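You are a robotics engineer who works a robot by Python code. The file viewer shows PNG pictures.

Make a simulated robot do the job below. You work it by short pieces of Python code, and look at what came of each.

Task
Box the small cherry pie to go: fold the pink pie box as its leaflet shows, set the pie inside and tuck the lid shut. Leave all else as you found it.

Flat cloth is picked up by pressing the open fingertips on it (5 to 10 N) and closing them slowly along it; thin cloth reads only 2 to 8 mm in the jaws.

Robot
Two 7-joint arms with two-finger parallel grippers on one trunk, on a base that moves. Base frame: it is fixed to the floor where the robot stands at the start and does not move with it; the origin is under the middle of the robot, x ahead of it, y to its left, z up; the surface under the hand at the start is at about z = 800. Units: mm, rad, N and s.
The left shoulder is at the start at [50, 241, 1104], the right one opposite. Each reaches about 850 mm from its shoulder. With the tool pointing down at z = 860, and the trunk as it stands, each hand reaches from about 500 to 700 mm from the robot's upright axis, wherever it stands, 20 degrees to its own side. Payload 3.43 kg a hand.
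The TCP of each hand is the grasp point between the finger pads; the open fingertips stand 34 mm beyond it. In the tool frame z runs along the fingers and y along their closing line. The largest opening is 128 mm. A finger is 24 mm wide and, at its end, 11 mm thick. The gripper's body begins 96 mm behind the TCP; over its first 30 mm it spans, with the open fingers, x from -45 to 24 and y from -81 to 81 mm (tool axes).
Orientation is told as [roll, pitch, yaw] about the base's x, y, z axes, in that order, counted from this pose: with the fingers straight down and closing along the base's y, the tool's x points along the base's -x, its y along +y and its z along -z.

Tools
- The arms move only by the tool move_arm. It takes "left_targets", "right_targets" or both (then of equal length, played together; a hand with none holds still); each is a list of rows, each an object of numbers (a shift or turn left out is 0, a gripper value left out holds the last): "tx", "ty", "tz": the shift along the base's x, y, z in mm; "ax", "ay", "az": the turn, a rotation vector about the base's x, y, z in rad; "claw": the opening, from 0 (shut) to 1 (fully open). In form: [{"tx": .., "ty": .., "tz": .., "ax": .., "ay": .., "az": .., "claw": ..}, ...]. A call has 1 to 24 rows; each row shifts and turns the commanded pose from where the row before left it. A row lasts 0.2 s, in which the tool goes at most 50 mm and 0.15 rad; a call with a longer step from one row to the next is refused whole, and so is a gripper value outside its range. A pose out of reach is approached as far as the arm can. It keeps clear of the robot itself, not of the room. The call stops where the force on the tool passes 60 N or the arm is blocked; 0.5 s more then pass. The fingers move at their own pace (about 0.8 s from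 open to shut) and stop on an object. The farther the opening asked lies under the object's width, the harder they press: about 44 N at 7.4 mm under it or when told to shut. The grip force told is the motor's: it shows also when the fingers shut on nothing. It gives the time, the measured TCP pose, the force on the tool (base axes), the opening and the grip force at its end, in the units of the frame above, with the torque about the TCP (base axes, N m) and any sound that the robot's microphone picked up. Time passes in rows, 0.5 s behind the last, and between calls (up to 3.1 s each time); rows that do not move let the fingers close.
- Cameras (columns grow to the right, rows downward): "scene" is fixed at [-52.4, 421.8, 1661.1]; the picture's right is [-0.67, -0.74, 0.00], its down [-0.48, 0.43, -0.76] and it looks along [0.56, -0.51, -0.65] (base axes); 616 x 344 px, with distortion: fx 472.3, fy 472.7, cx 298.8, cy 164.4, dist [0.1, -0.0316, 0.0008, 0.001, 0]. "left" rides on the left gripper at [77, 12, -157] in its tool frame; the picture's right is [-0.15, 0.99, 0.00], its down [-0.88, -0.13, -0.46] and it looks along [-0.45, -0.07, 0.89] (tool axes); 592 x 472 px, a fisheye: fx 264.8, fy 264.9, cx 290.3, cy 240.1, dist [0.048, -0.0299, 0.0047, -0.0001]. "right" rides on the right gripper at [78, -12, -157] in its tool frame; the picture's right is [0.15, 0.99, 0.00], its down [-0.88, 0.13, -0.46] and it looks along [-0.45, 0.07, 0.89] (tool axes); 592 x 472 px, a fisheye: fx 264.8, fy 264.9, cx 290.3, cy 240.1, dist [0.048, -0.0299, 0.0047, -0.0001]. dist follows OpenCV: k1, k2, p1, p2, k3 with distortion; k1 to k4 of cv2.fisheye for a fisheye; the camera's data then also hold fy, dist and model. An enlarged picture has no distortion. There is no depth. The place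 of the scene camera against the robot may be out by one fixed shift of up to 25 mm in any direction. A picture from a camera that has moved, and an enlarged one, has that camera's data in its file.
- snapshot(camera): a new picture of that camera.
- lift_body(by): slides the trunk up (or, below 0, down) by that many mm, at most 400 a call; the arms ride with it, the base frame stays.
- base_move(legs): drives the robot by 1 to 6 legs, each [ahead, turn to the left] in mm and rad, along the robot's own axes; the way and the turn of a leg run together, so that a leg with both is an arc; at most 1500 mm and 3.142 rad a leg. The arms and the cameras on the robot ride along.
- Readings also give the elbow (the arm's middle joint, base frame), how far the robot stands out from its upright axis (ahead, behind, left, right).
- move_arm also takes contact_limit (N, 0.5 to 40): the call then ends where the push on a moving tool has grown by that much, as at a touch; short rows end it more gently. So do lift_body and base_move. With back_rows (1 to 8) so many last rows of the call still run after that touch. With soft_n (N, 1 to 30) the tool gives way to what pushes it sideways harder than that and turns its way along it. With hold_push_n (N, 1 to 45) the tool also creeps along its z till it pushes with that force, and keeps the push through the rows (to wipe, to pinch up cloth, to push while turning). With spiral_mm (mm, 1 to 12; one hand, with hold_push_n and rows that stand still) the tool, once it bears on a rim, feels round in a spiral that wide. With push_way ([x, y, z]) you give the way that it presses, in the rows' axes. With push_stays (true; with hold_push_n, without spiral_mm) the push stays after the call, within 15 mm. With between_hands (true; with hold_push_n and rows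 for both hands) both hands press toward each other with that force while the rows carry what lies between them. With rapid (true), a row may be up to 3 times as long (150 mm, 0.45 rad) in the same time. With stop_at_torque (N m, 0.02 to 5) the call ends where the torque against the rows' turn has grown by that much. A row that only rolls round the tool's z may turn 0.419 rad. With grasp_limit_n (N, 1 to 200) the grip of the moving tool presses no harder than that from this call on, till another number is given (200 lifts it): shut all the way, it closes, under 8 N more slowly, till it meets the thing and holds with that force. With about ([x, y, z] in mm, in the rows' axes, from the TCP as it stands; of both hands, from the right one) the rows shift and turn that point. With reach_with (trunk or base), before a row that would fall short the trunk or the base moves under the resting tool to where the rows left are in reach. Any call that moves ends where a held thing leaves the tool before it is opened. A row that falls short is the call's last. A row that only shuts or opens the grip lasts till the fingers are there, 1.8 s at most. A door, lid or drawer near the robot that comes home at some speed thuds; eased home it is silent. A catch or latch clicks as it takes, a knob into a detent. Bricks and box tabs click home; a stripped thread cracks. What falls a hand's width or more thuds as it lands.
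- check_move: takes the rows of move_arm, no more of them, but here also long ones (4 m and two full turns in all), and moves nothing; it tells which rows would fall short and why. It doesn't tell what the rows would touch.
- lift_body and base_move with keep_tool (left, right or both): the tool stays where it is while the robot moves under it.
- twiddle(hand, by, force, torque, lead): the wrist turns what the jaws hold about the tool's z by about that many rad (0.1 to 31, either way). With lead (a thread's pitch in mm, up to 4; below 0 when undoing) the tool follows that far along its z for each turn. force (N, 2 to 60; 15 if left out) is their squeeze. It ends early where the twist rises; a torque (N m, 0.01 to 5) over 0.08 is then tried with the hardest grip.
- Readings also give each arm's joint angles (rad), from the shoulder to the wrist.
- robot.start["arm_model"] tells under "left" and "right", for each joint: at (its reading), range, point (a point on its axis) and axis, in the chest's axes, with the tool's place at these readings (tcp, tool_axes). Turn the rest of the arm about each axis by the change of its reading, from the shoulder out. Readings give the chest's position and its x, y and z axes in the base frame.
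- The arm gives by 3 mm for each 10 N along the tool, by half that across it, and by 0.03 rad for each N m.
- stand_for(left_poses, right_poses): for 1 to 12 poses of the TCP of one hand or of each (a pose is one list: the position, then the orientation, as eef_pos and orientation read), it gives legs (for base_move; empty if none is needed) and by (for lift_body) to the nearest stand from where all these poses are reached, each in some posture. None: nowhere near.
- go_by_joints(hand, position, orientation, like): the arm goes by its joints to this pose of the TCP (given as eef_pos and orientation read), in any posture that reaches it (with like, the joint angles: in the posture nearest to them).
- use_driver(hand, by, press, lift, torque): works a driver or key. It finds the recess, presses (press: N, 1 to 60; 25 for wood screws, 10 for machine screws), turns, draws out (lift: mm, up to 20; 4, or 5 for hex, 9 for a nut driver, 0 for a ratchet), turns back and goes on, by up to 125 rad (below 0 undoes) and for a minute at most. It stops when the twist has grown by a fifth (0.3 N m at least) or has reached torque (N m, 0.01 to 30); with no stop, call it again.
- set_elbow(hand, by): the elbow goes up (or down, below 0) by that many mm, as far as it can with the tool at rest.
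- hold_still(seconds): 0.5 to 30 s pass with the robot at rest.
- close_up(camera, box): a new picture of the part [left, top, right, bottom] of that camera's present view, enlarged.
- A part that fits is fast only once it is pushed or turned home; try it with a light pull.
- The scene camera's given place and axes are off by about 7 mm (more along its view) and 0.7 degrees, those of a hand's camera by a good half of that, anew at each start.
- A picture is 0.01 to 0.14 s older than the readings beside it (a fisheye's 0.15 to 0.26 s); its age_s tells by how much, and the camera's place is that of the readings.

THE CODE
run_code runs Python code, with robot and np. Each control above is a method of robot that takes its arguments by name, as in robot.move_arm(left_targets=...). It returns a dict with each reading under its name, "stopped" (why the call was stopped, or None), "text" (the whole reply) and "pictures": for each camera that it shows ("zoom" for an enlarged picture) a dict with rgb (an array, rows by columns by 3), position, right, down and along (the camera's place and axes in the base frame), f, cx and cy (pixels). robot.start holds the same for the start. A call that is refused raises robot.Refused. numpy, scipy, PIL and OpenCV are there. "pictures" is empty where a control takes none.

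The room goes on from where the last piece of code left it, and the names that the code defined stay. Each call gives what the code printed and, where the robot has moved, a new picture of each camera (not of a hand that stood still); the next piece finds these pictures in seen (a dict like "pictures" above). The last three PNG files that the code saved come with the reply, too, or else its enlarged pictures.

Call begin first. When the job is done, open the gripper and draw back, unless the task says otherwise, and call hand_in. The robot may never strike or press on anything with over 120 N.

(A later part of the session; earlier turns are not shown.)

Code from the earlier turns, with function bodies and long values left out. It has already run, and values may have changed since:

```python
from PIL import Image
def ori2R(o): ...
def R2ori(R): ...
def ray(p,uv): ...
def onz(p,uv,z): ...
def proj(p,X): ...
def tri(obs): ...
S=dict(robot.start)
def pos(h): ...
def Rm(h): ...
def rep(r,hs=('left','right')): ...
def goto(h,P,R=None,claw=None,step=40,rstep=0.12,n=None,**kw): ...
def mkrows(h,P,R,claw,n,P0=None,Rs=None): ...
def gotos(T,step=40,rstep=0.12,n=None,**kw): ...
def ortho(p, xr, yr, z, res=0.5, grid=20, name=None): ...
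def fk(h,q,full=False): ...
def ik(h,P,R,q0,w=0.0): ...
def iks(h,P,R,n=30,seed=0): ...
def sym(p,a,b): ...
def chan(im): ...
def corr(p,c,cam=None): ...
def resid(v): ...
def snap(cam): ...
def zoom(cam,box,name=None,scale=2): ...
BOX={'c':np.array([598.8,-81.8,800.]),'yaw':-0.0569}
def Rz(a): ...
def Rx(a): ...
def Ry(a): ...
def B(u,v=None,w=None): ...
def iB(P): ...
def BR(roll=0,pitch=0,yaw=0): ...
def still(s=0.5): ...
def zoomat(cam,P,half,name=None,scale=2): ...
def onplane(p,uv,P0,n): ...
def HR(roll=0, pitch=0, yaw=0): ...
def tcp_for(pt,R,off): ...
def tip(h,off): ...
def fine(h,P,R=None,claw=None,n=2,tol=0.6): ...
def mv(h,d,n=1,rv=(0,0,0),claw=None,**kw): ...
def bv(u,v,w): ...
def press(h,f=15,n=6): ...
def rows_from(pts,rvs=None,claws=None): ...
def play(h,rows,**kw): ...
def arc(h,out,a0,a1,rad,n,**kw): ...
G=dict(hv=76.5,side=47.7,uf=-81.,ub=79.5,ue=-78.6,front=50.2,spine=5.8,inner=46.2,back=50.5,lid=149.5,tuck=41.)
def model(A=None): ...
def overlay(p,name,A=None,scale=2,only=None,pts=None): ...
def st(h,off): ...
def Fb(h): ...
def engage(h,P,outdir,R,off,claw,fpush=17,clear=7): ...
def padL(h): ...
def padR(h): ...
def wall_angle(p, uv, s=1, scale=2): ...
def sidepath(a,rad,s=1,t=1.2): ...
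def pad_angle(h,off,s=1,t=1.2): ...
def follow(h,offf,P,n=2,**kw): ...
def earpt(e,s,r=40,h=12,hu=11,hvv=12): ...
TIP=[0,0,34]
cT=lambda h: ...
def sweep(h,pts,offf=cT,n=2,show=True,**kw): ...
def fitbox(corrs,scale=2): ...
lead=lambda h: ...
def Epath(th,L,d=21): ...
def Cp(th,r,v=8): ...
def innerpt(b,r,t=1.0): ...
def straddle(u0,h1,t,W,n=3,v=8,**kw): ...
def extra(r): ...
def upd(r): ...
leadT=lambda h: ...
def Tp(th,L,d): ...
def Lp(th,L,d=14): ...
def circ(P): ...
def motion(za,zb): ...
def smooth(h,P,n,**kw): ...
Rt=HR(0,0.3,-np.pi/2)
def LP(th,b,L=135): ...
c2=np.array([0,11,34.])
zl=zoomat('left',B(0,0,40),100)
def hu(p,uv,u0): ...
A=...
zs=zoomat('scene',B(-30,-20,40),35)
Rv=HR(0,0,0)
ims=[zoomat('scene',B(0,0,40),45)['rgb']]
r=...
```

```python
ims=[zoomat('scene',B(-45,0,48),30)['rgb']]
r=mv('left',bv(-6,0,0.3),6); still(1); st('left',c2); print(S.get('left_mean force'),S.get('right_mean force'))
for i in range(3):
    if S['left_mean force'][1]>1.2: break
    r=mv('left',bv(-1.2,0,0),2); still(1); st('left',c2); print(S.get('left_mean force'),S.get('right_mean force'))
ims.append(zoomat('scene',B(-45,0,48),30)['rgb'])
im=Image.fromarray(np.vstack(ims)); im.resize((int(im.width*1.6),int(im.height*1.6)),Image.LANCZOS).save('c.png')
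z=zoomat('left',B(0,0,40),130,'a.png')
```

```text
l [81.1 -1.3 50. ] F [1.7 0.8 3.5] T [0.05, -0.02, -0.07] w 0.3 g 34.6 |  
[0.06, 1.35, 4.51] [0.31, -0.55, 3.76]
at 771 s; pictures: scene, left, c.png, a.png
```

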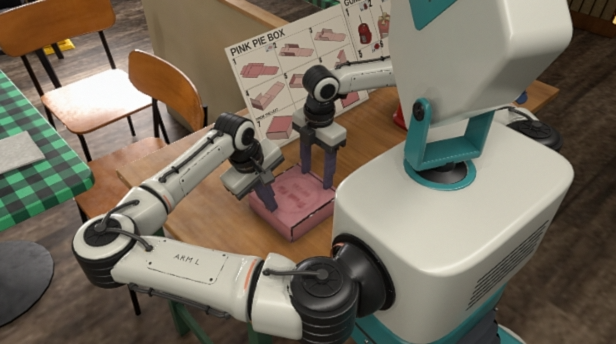

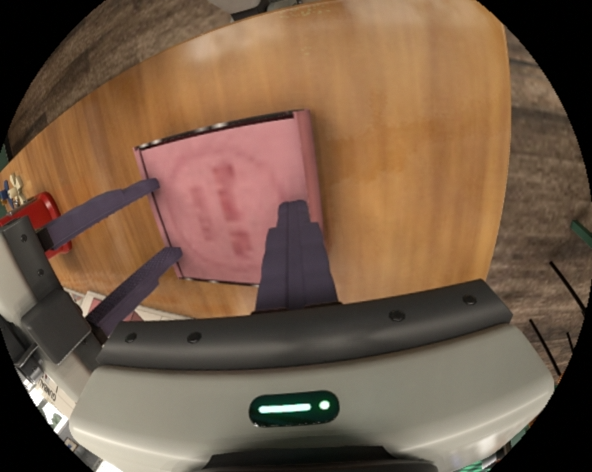

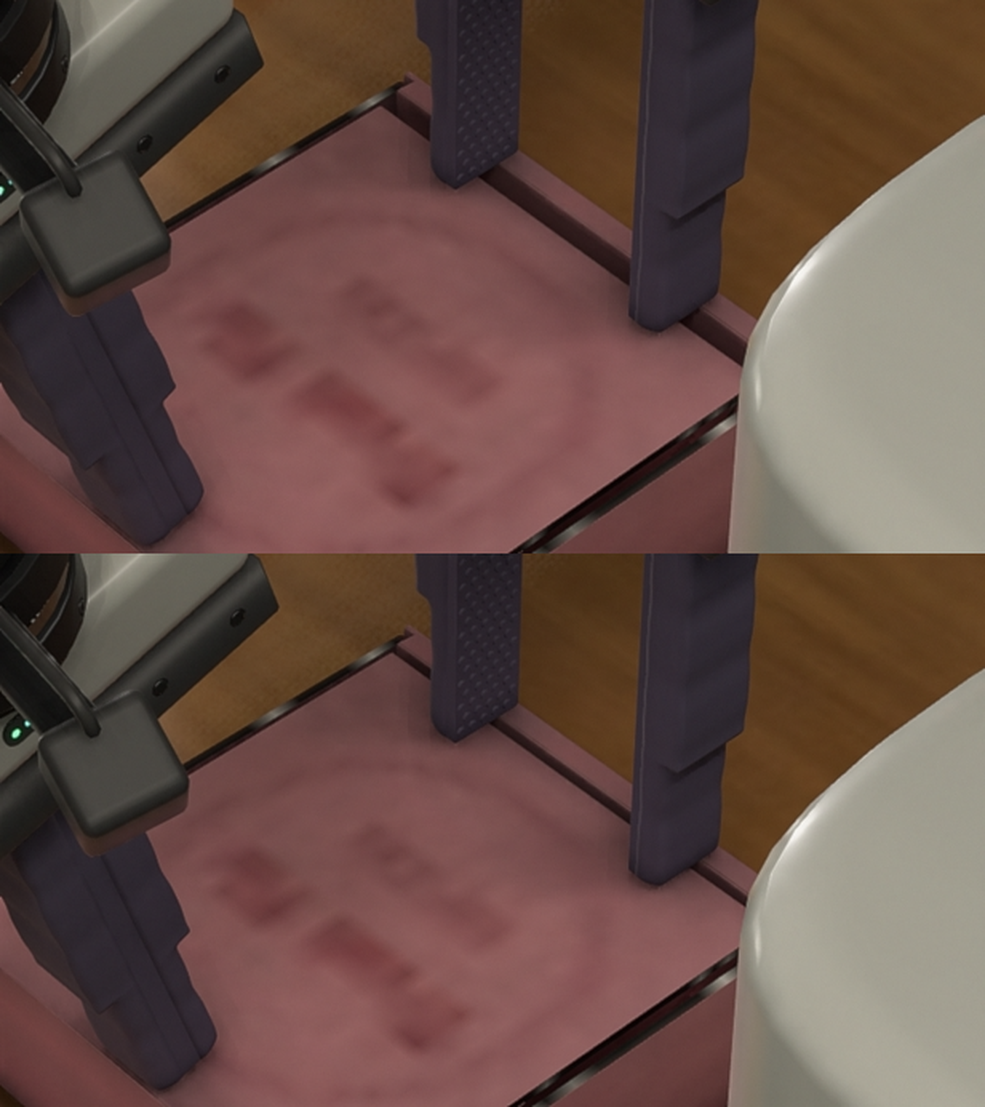

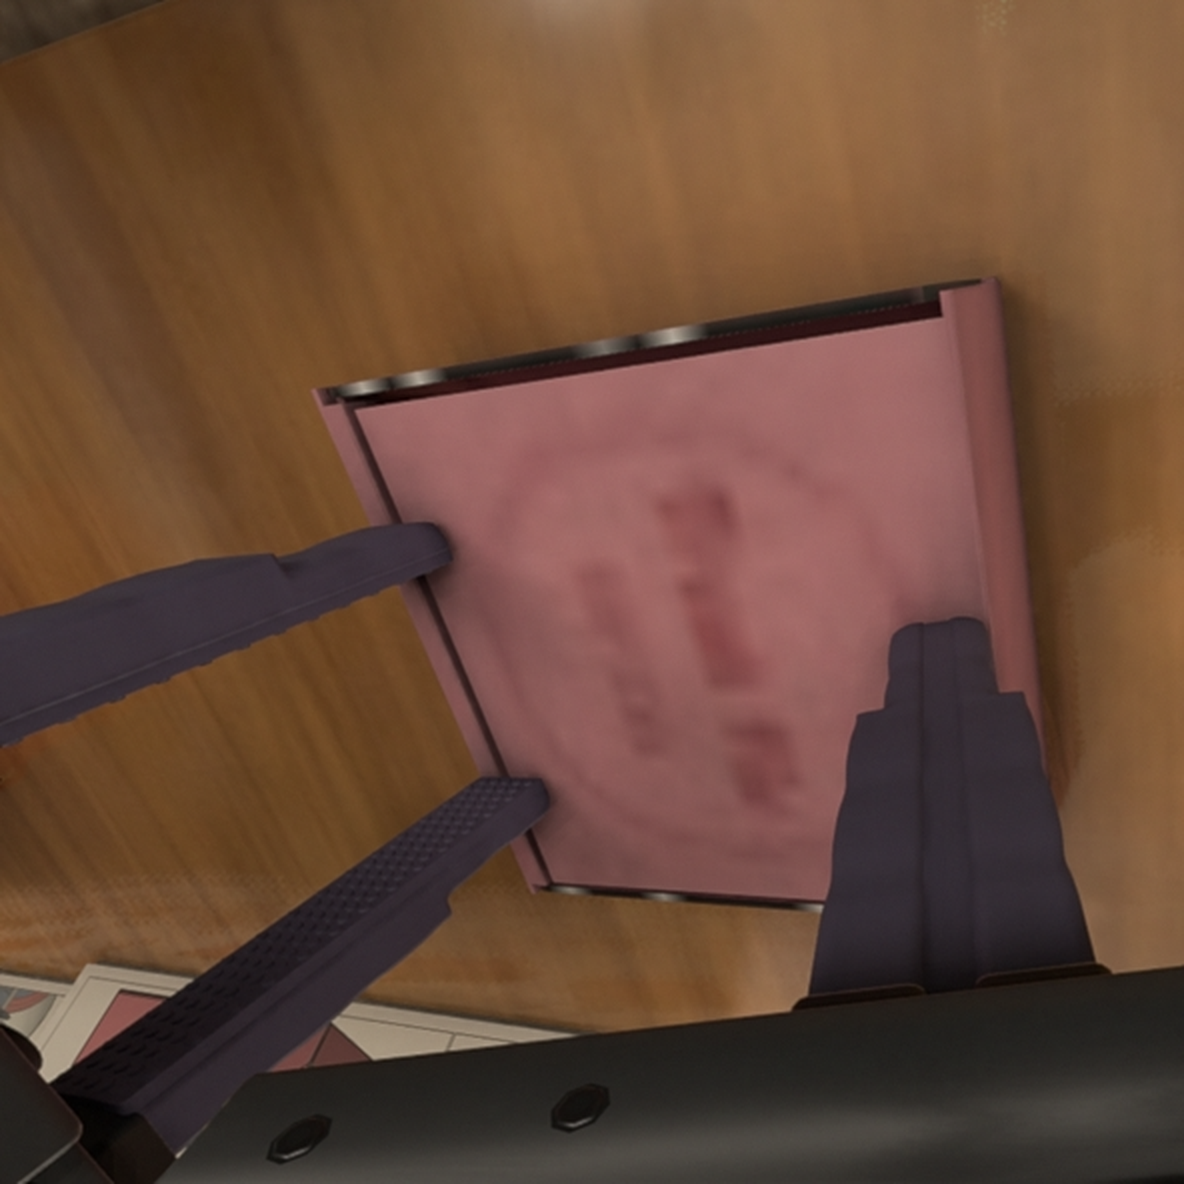

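```python
ims=[]
for i in range(2):
    r=mv('left',bv(-1.6,0,0),2); still(1); st('left',c2); print(S.get('left_mean force'),S.get('right_mean force'))
    ims.append(zoomat('scene',B(-10,0,40),42)['rgb'])
    if S['left_mean force'][1]>2.8: break
r=mv('left',[0,0,12],6); still(1); st('left',c2)
ims.append(zoomat('scene',B(-10,0,40),42)['rgb'])
im=Image.fromarray(np.vstack(ims)); im.resize((int(im.width*1.4),int(im.height*1.4)),Image.LANCZOS).save('c.png')
z=zoomat('left',B(0,0,40),130,'a.png')
```

```text
l [80.1 -0.2 50.5] F [ 0.8 -0.1  3.9] T [0.05, -0.01, -0.01] w 0.3 g 34.1 |  
[0.0, 1.18, 4.12] [0.46, -0.42, 4.25]
l [78.6 -0.2 50.1] F [ 3.4 -0.9  4. ] T [0.08, 0.01, 0.0] w 0.3 g 34.3 |  
[-0.09, 2.27, 4.87] [0.63, -0.51, 3.96]
l [76.7  0.6 61.5] F [ 1.  -0.5  0.4] T [-0.03, 0.01, -0.01] w 0.3 g 34.1 |
at 776 s; pictures: scene, left, c.png, a.png
```

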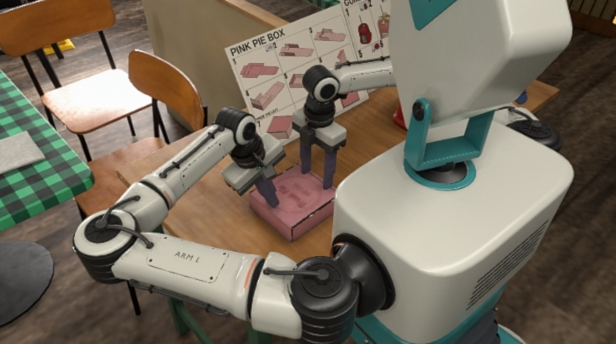

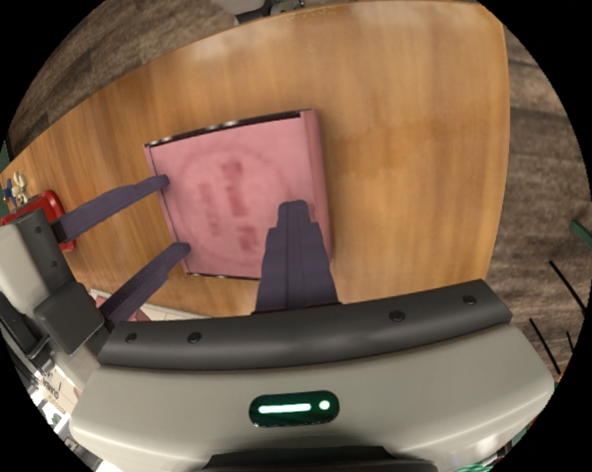

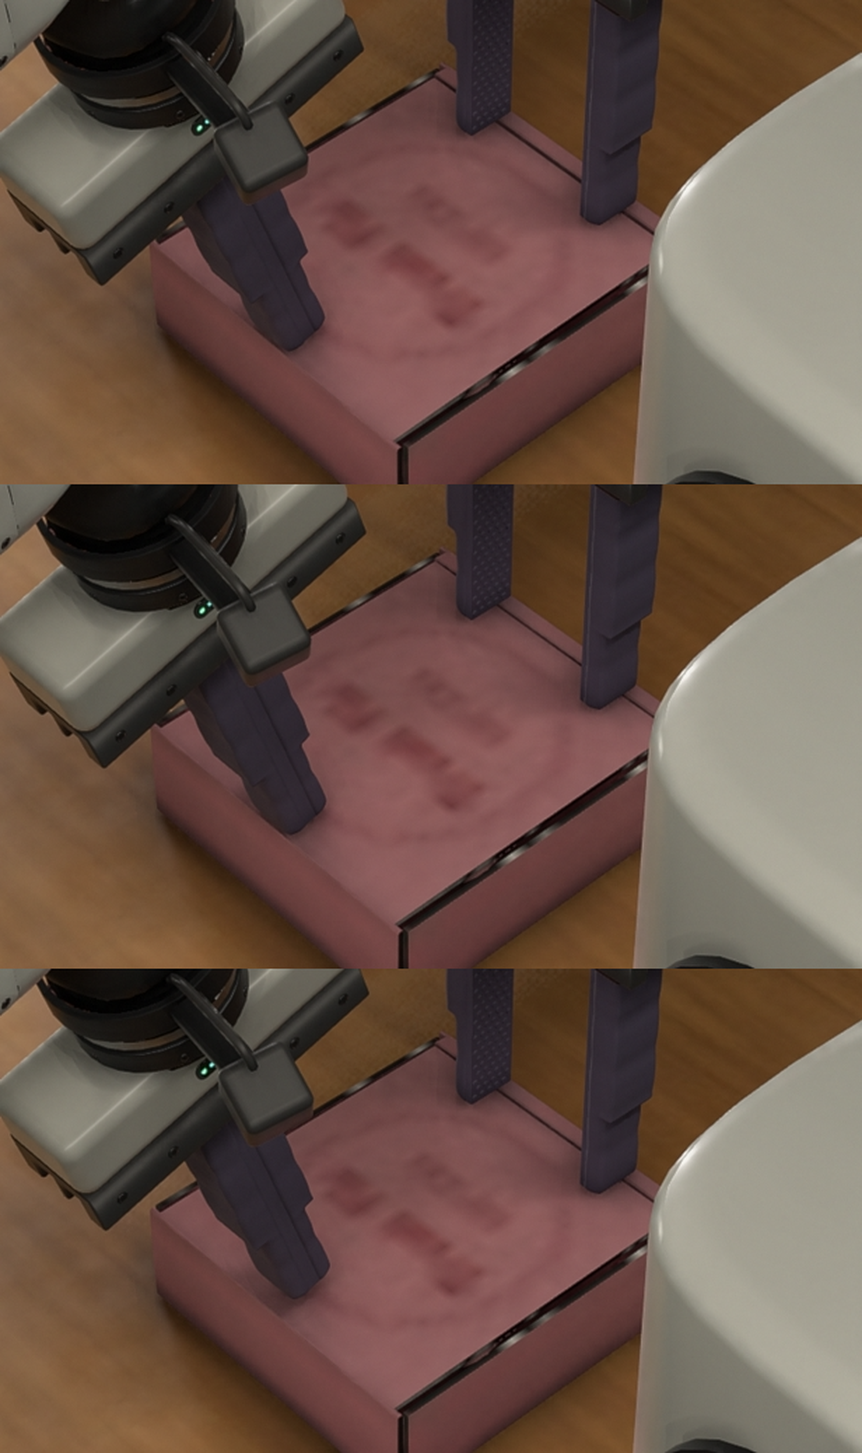

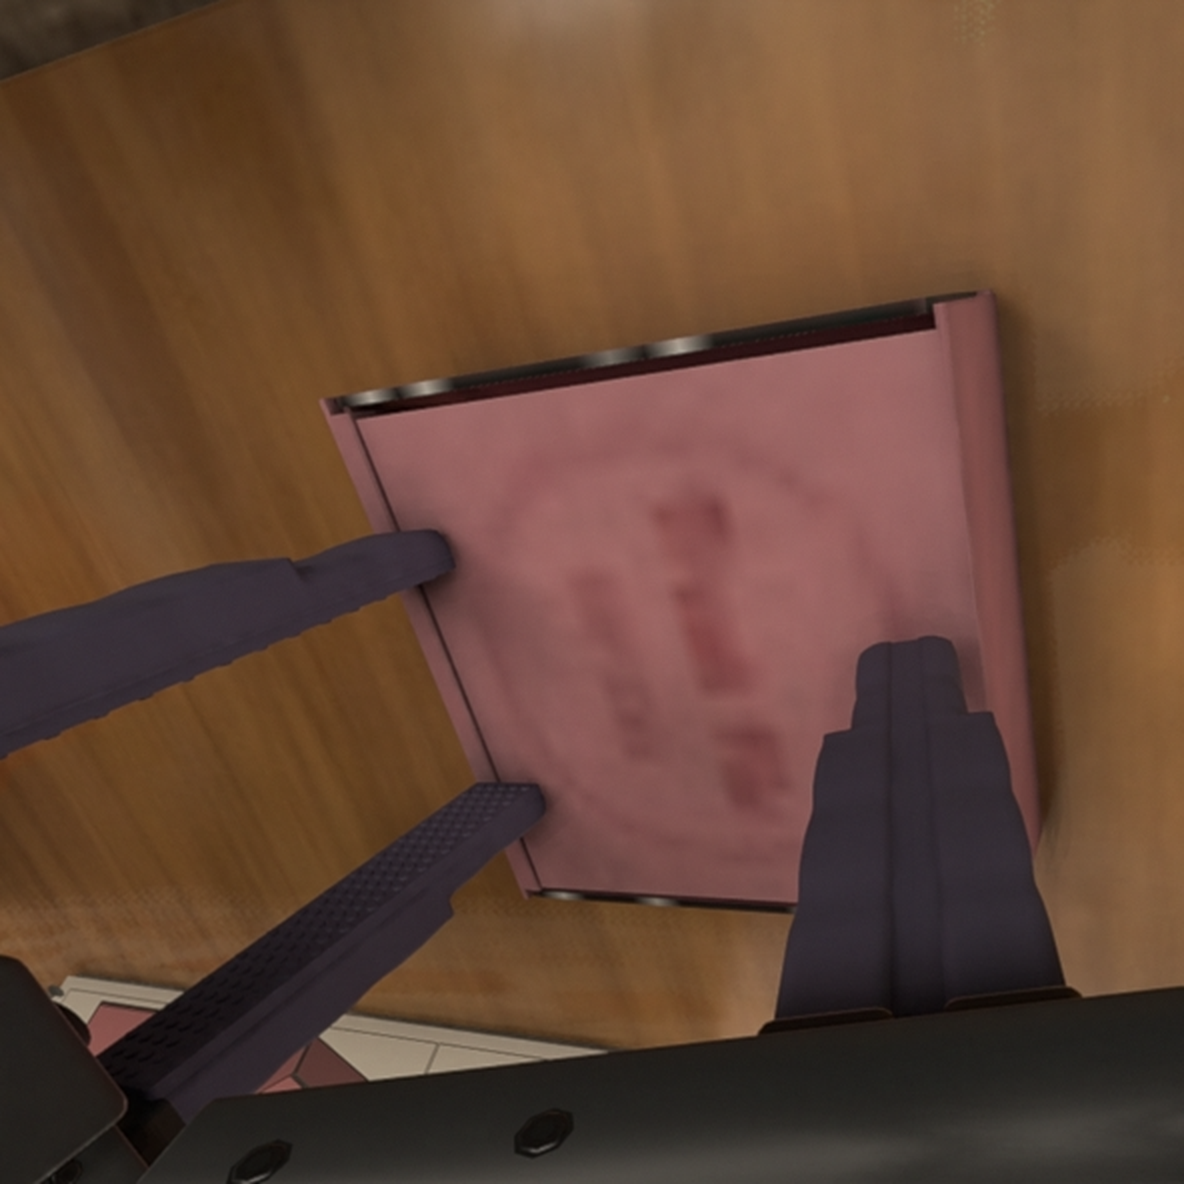

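```python
r=mv('right',[0,0,6],6); still(2); st('right',TIP); print(S.get('right_mean force'))
ims=[zoomat('scene',B(-10,0,40),42)['rgb']]
r=mv('right',[0,0,30],5); r=mv('left',[0,0,25],3); still(1)
za=zoomat('left',B(0,0,40),120); ims.append(zoomat('scene',B(-10,0,40),42)['rgb'])
still(30)
zb=zoomat('left',B(0,0,40),120); ims.append(zoomat('scene',B(-10,0,40),42)['rgb'])
im=Image.fromarray(np.vstack(ims)); im.resize((int(im.width*1.4),int(im.height*1.4)),Image.LANCZOS).save('c.png')
im=Image.fromarray(np.hstack([za['rgb'],zb['rgb']])); im.resize((int(im.width*1.5),int(im.height*1.5)),Image.LANCZOS).save('a.png')
```

```text
r [-71.2   0.9  55.1] F [ 0.4 -0.   0.5] T [0.01, 0.01, 0.0] w 64.3 g 0.4 |  
[0.21, -0.07, 0.29]
at 813 s; pictures: scene, right, left, c.png, a.png
```

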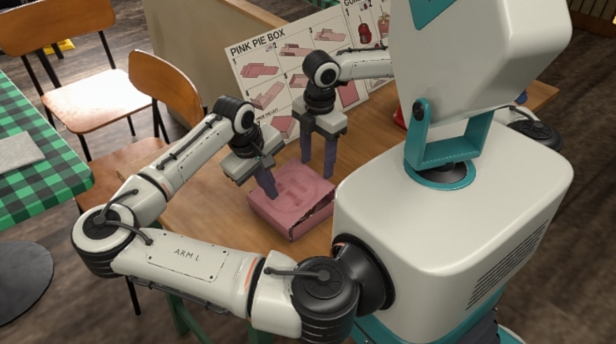

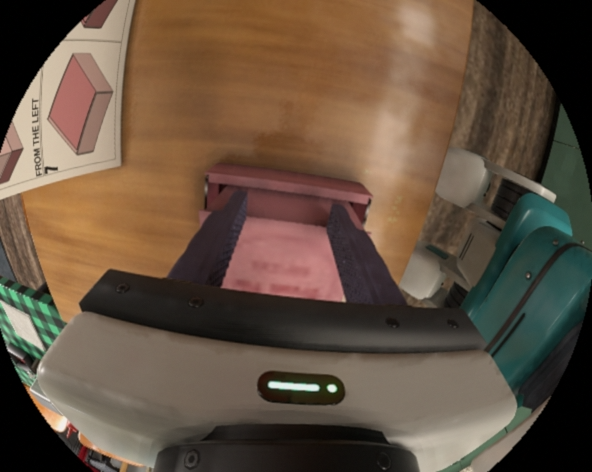

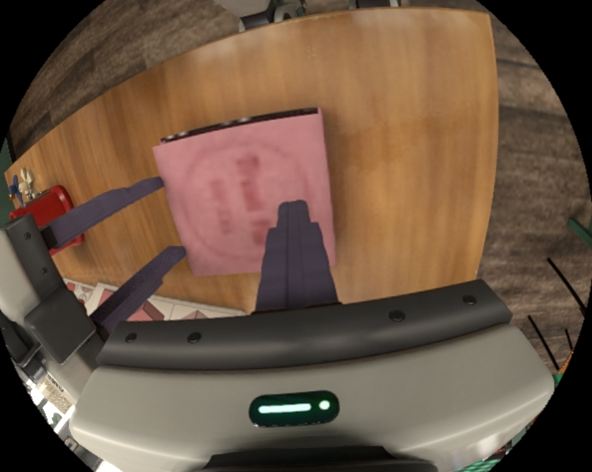

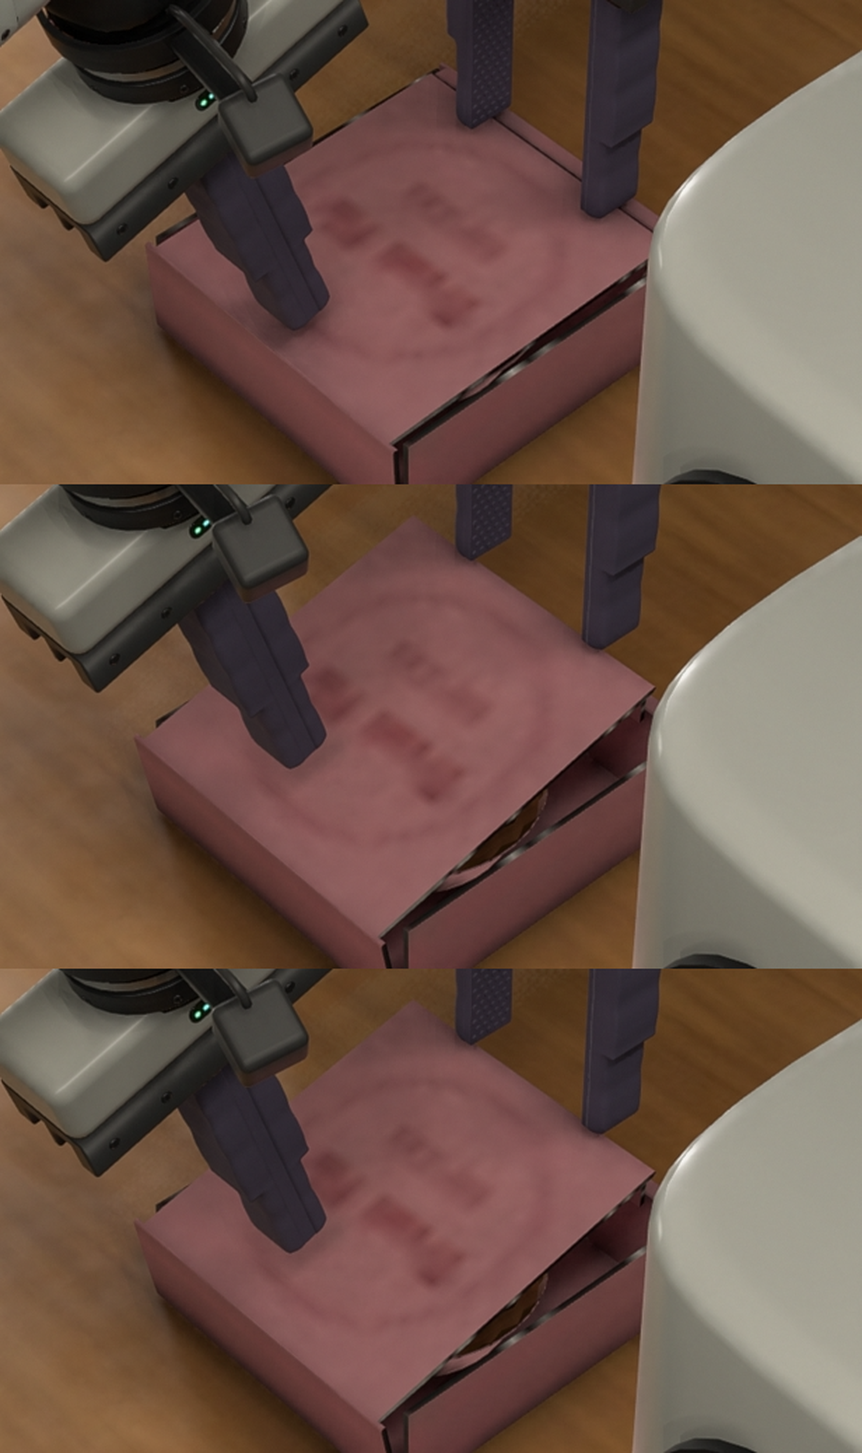

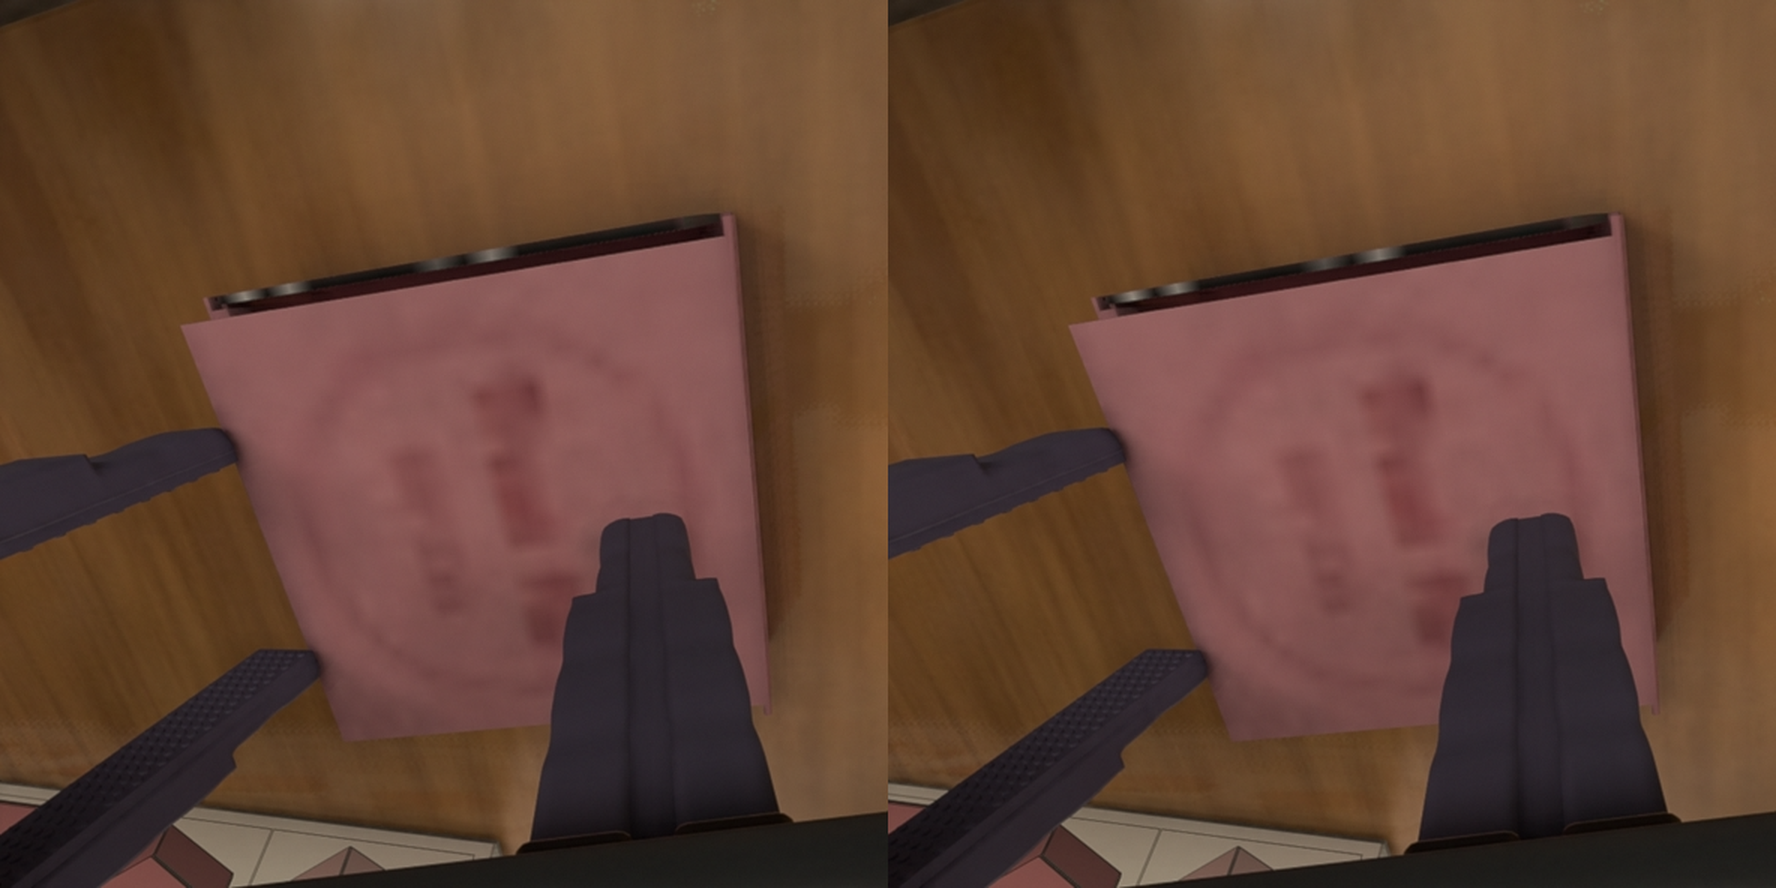

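```python
st('right',TIP); st('left',c2); print(S.get('right_mean force'))
A={'b':78,'lid':89,'tk':84}
z=zoomat('scene',B(0,0,50),48); overlay(z,'c.png',A,only=['lid','back','tuck','spine','sideL','sideR'])
z=zoomat('left',B(0,0,50),110); overlay(z,'a.png',A,only=['lid','back','tuck','spine','sideL','sideR'])
z=zoomat('right',B(-70,0,60),100); overlay(z,'b.png',A,only=['lid','tuck','spine'])
```

```text
r [-70.6   0.6  85.4] F [ 0.3  0.6 -0.3] T [0.03, 0.01, -0.01] w 64.3 g 0.1 |  
l [77.3 -0.4 86.5] F [0.2 0.1 0. ] T [0.01, -0.01, 0.0] w 0.3 g 34.1 |  
[-0.03, 0.05, 0.12]
at 813 s; pictures: c.png, a.png, b.png
```

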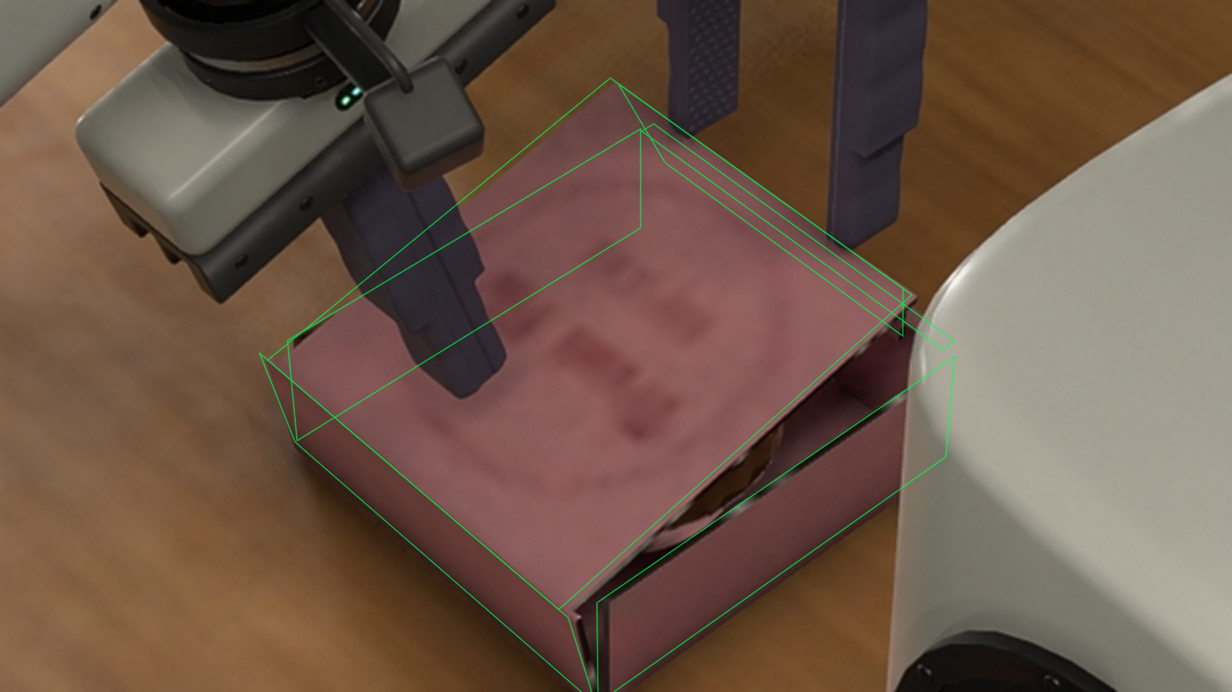

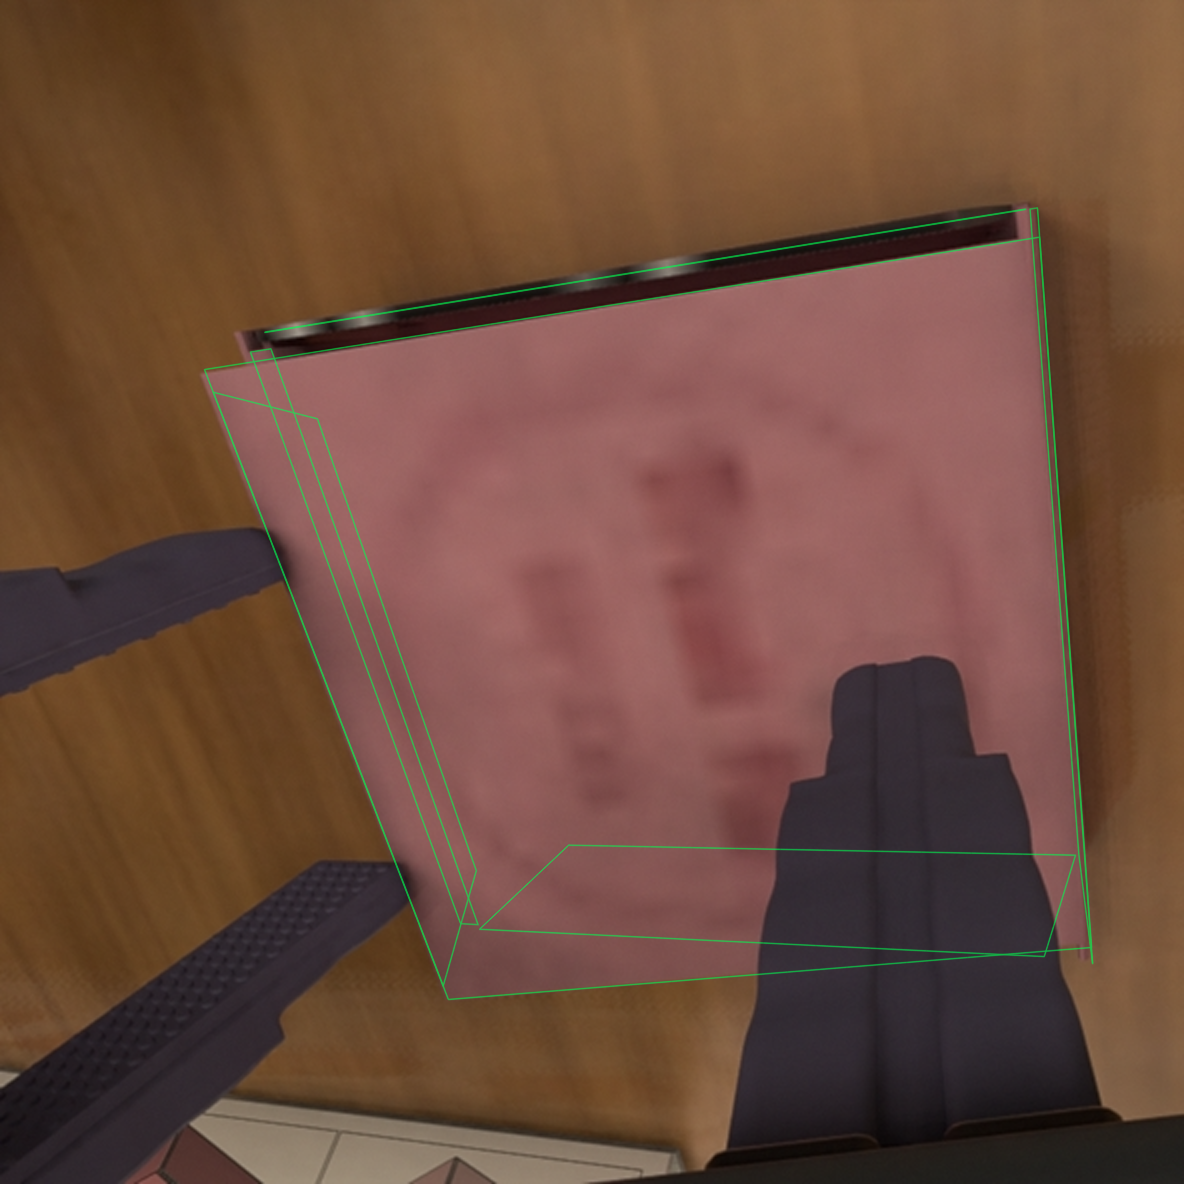

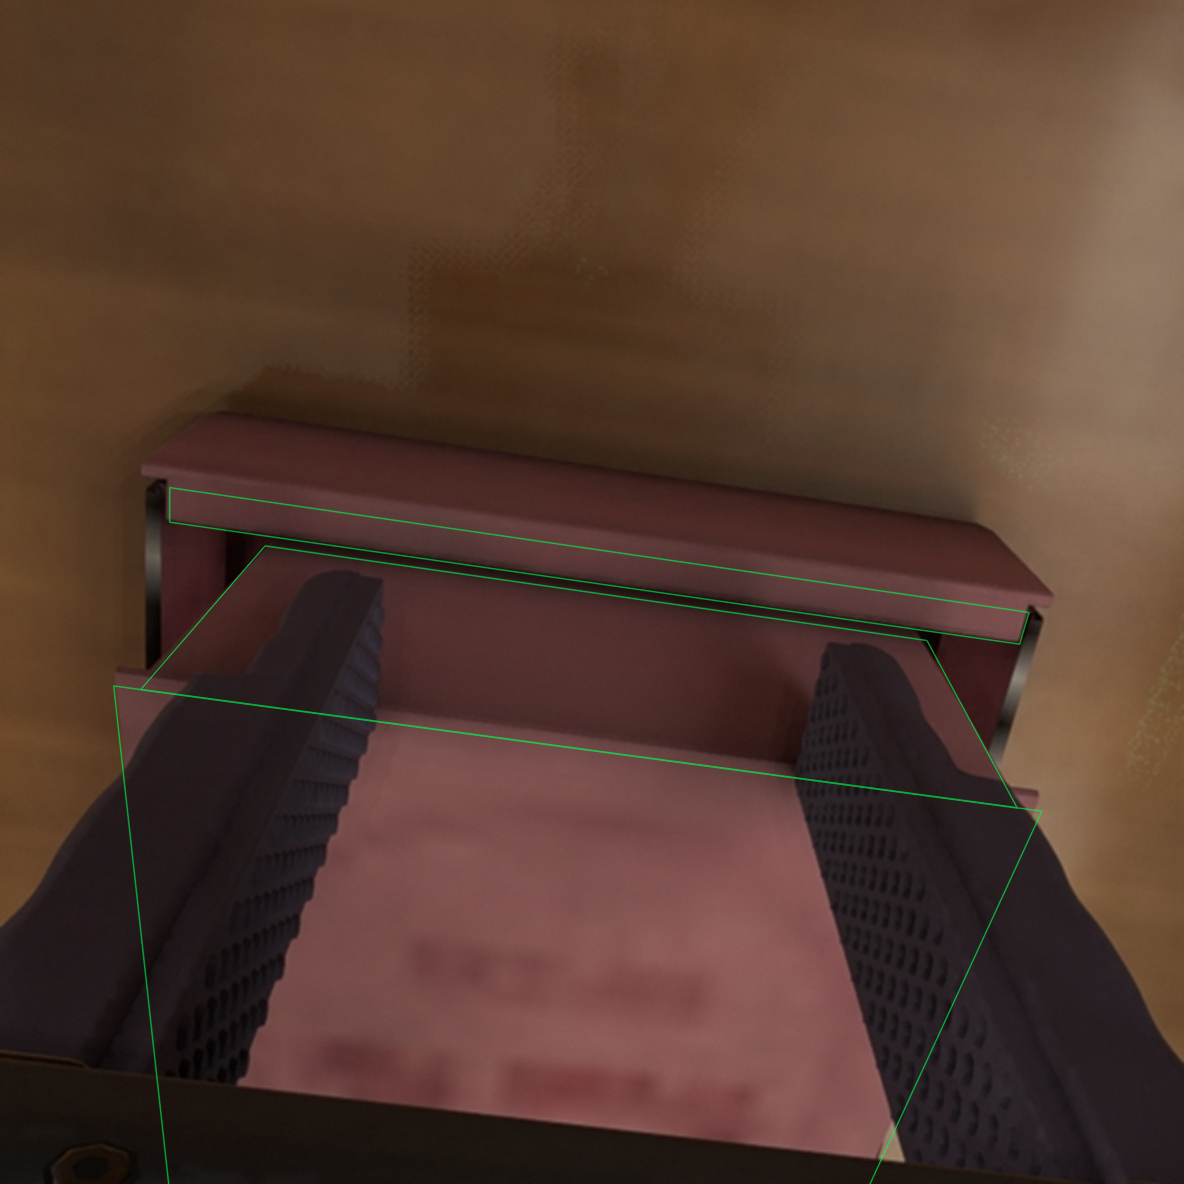

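```python
BOX['c']=B(-1.7,0,0)
r=goto('left',tcp_for(B(90.5,0,58),Rt,c2),Rt,step=8); still(); st('left',c2)
r=mv('left',[0,0,-12],12,contact_limit=2.5); print(r['stopped']); still(1); st('left',c2); print(S.get('left_mean force'))
for i in range(3):
    if S['left_mean force'][2]>3: break
    r=mv('left',[0,0,-1],1); still(1); st('left',c2); print(S.get('left_mean force'))
r=mv('left',bv(-6,0,0.9),5); still(0.5); st('left',c2); print(S.get('left_mean force'))
rowsL=[dict(zip(('tx','ty','tz'),map(float,bv(-5/10,0,0.2/10)))) for i in range(10)]
rowsR=[dict(zip(('tx','ty','tz'),map(float,bv(6/10,0,-23/10)))) for i in range(10)]
r=upd(robot.move_arm(left_targets=rowsL,right_targets=rowsR,contact_limit=6)); print(r['stopped']); still(1); st('right',TIP); st('left',c2); print(S.get('right_mean force'),S.get('left_mean force'))
z=zoomat('scene',B(0,0,40),48,'c.png')
z=zoomat('right',B(-70,0,50),100,'b.png')
```

```text
l [91.4  0.7 56.3] F [-0.  -0.2  0.6] T [-0.01, 0.04, 0.0] w 0.3 g 34.5 |  
stopped in row 10 (left hand): the force on the tool changed by as much as was asked; the commanded pose now lies on the row's line, as far along as the tool got
l [91.  -0.3 49.4] F [ 0.3 -0.5  1.5] T [0.04, -0.01, 0.0] w 0.3 g 34.4 |  
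[0.4, 0.8, 0.81]
l [91.  -0.3 49.2] F [-1.9  0.4  2.8] T [-0.03, 0.02, -0.02] w 0.3 g 34.3 |  
[0.05, 0.02, 2.28]
l [91.2 -0.3 49. ] F [ 0.7 -0.   5.3] T [-0.01, 0.0, 0.01] w 0.3 g 34.1 |  
[-0.17, 0.13, 4.58]
l [86.5  0.1 50.8] F [ 2.  -0.2  4.8] T [0.03, -0.01, 0.0] w 0.3 g 34.0 |  
[0.66, 1.88, 3.7]
None
r [-62.9  -0.6  63.4] F [0.2 1.  1.1] T [0.02, 0.02, 0.01] w 64.3 g 0.2 |  
l [80.4  0.2 50. ] F [ 1.4 -0.2  3.1] T [0.07, -0.02, 0.02] w 0.3 g 34.4 |  
[0.17, 0.04, -0.3] [-0.13, 1.86, 3.08]
at 826 s; pictures: scene, right, left, c.png, b.png
```

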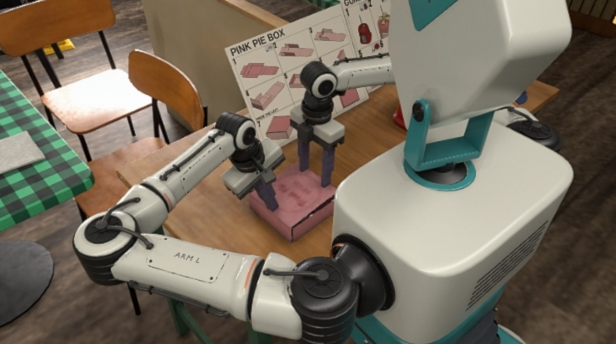

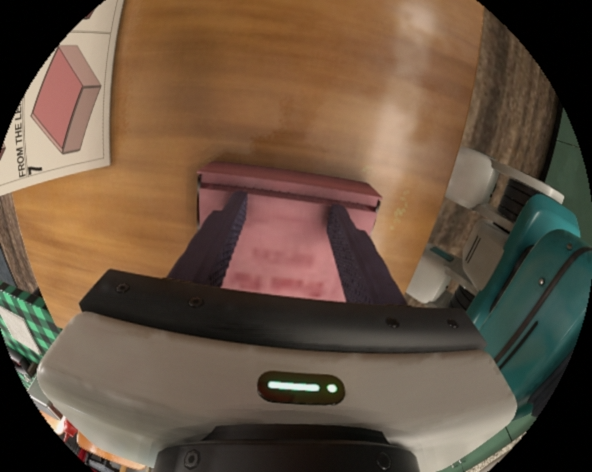

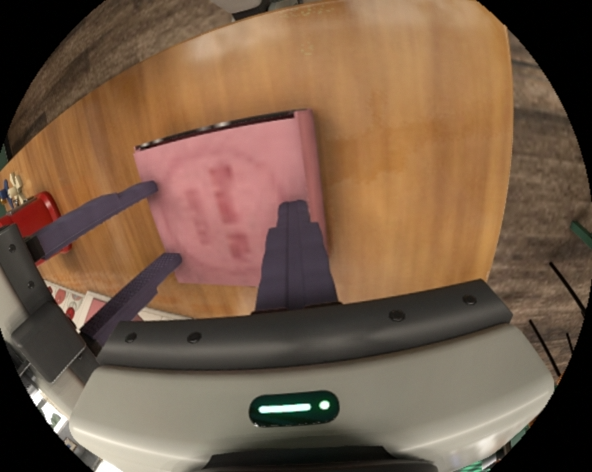

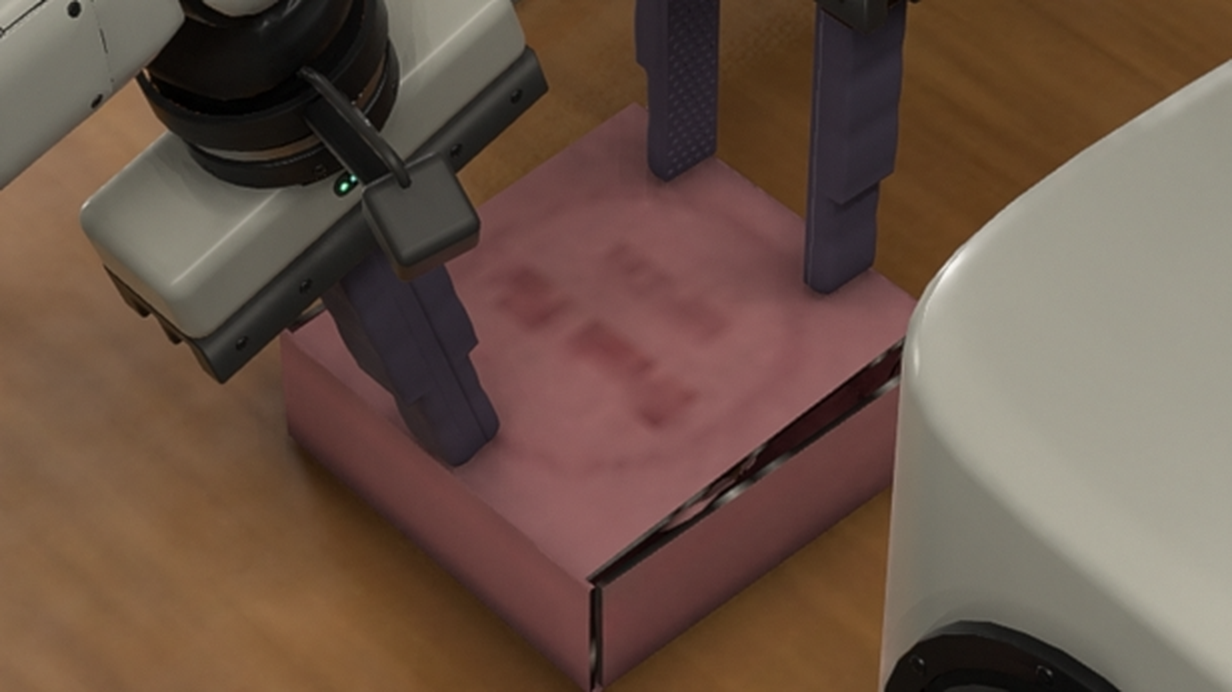

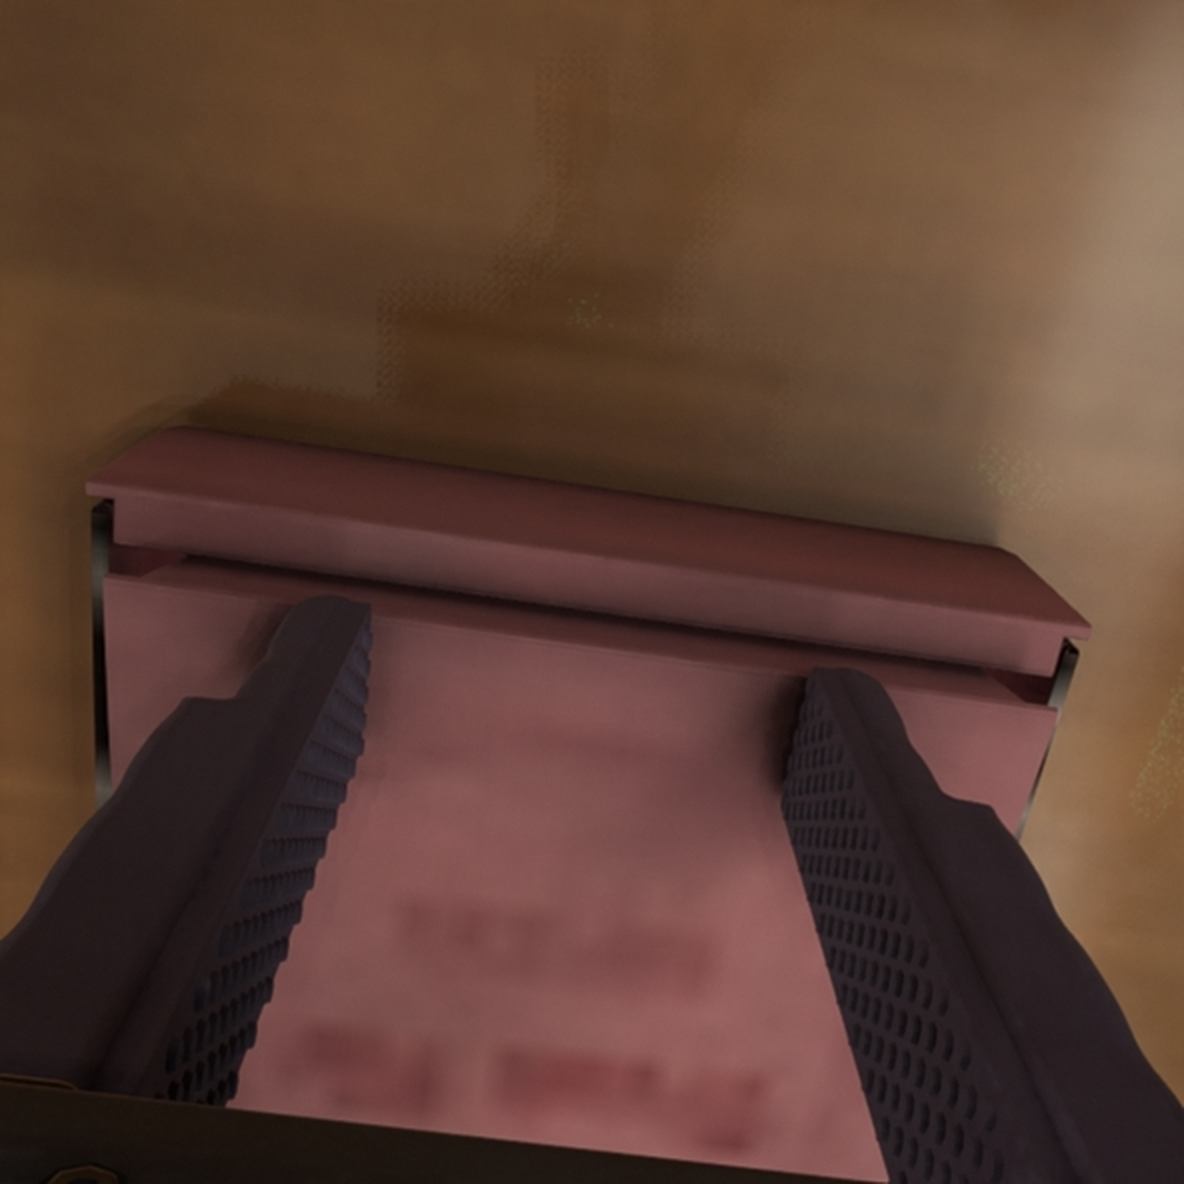

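```python
r=mv('right',bv(6,0,-3),4); r=mv('left',bv(-1.2,0,-0.3),2); still(0.5); st('right',TIP); st('left',c2)
r=goto('right',tcp_for(B(-56,0,48),Rv,TIP),Rv,step=2,contact_limit=4); still(1); st('right',TIP); print(r['stopped'],S.get('right_mean force'),S.get('left_mean force'))
for i in range(5):
    r=mv('right',[0,0,-2],2,contact_limit=4); s=r['stopped']; still(1); st('right',TIP); print(s,S.get('right_mean force'),S.get('left_mean force'))
    if s or S['right_mean force'][2]>2.5: break
z=zoomat('scene',B(0,0,40),48,'c.png')
z=zoomat('right',B(-70,0,50),100,'b.png')
```

```text
r [-57.4  -1.1  58.8] F [0.7 0.1 0. ] T [-0.02, 0.03, 0.01] w 64.3 g 0.1 |  
l [79.9  0.6 50.3] F [ 1.9 -0.   3.6] T [0.1, -0.06, 0.01] w 0.3 g 34.1 |  
r [-56.1   0.3  48.5] F [-1.2  0.1  0.8] T [0.02, -0.04, -0.01] w 64.6 g 0.0 |  
None [0.27, -0.66, 1.1] [-0.37, 3.05, 3.94]
r [-54.9   1.   46.6] F [-0.3 -1.1  1.2] T [-0.02, -0.04, -0.01] w 64.6 g 0.0 |  
None [0.52, -0.37, 1.17] [-0.17, 3.3, 3.68]
r [-56.8   1.9  45.9] F [-0.3 -0.8  2.6] T [0.02, -0.04, -0.01] w 64.6 g 0.1 |  
None [0.58, -0.4, 1.75] [-0.14, 2.85, 3.73]
r [-56.8   1.9  46. ] F [-1.  -0.5  0.4] T [0.0, 0.03, 0.02] w 64.6 g 0.0 |  
stopped in row 2 (right hand): the force on the tool changed by as much as was asked; the commanded pose now lies on the row's line, as far along as the tool got [-0.1, -0.31, 0.22] [0.53, 0.29, 0.4]
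at 837 s; pictures: scene, right, c.png, b.png
```

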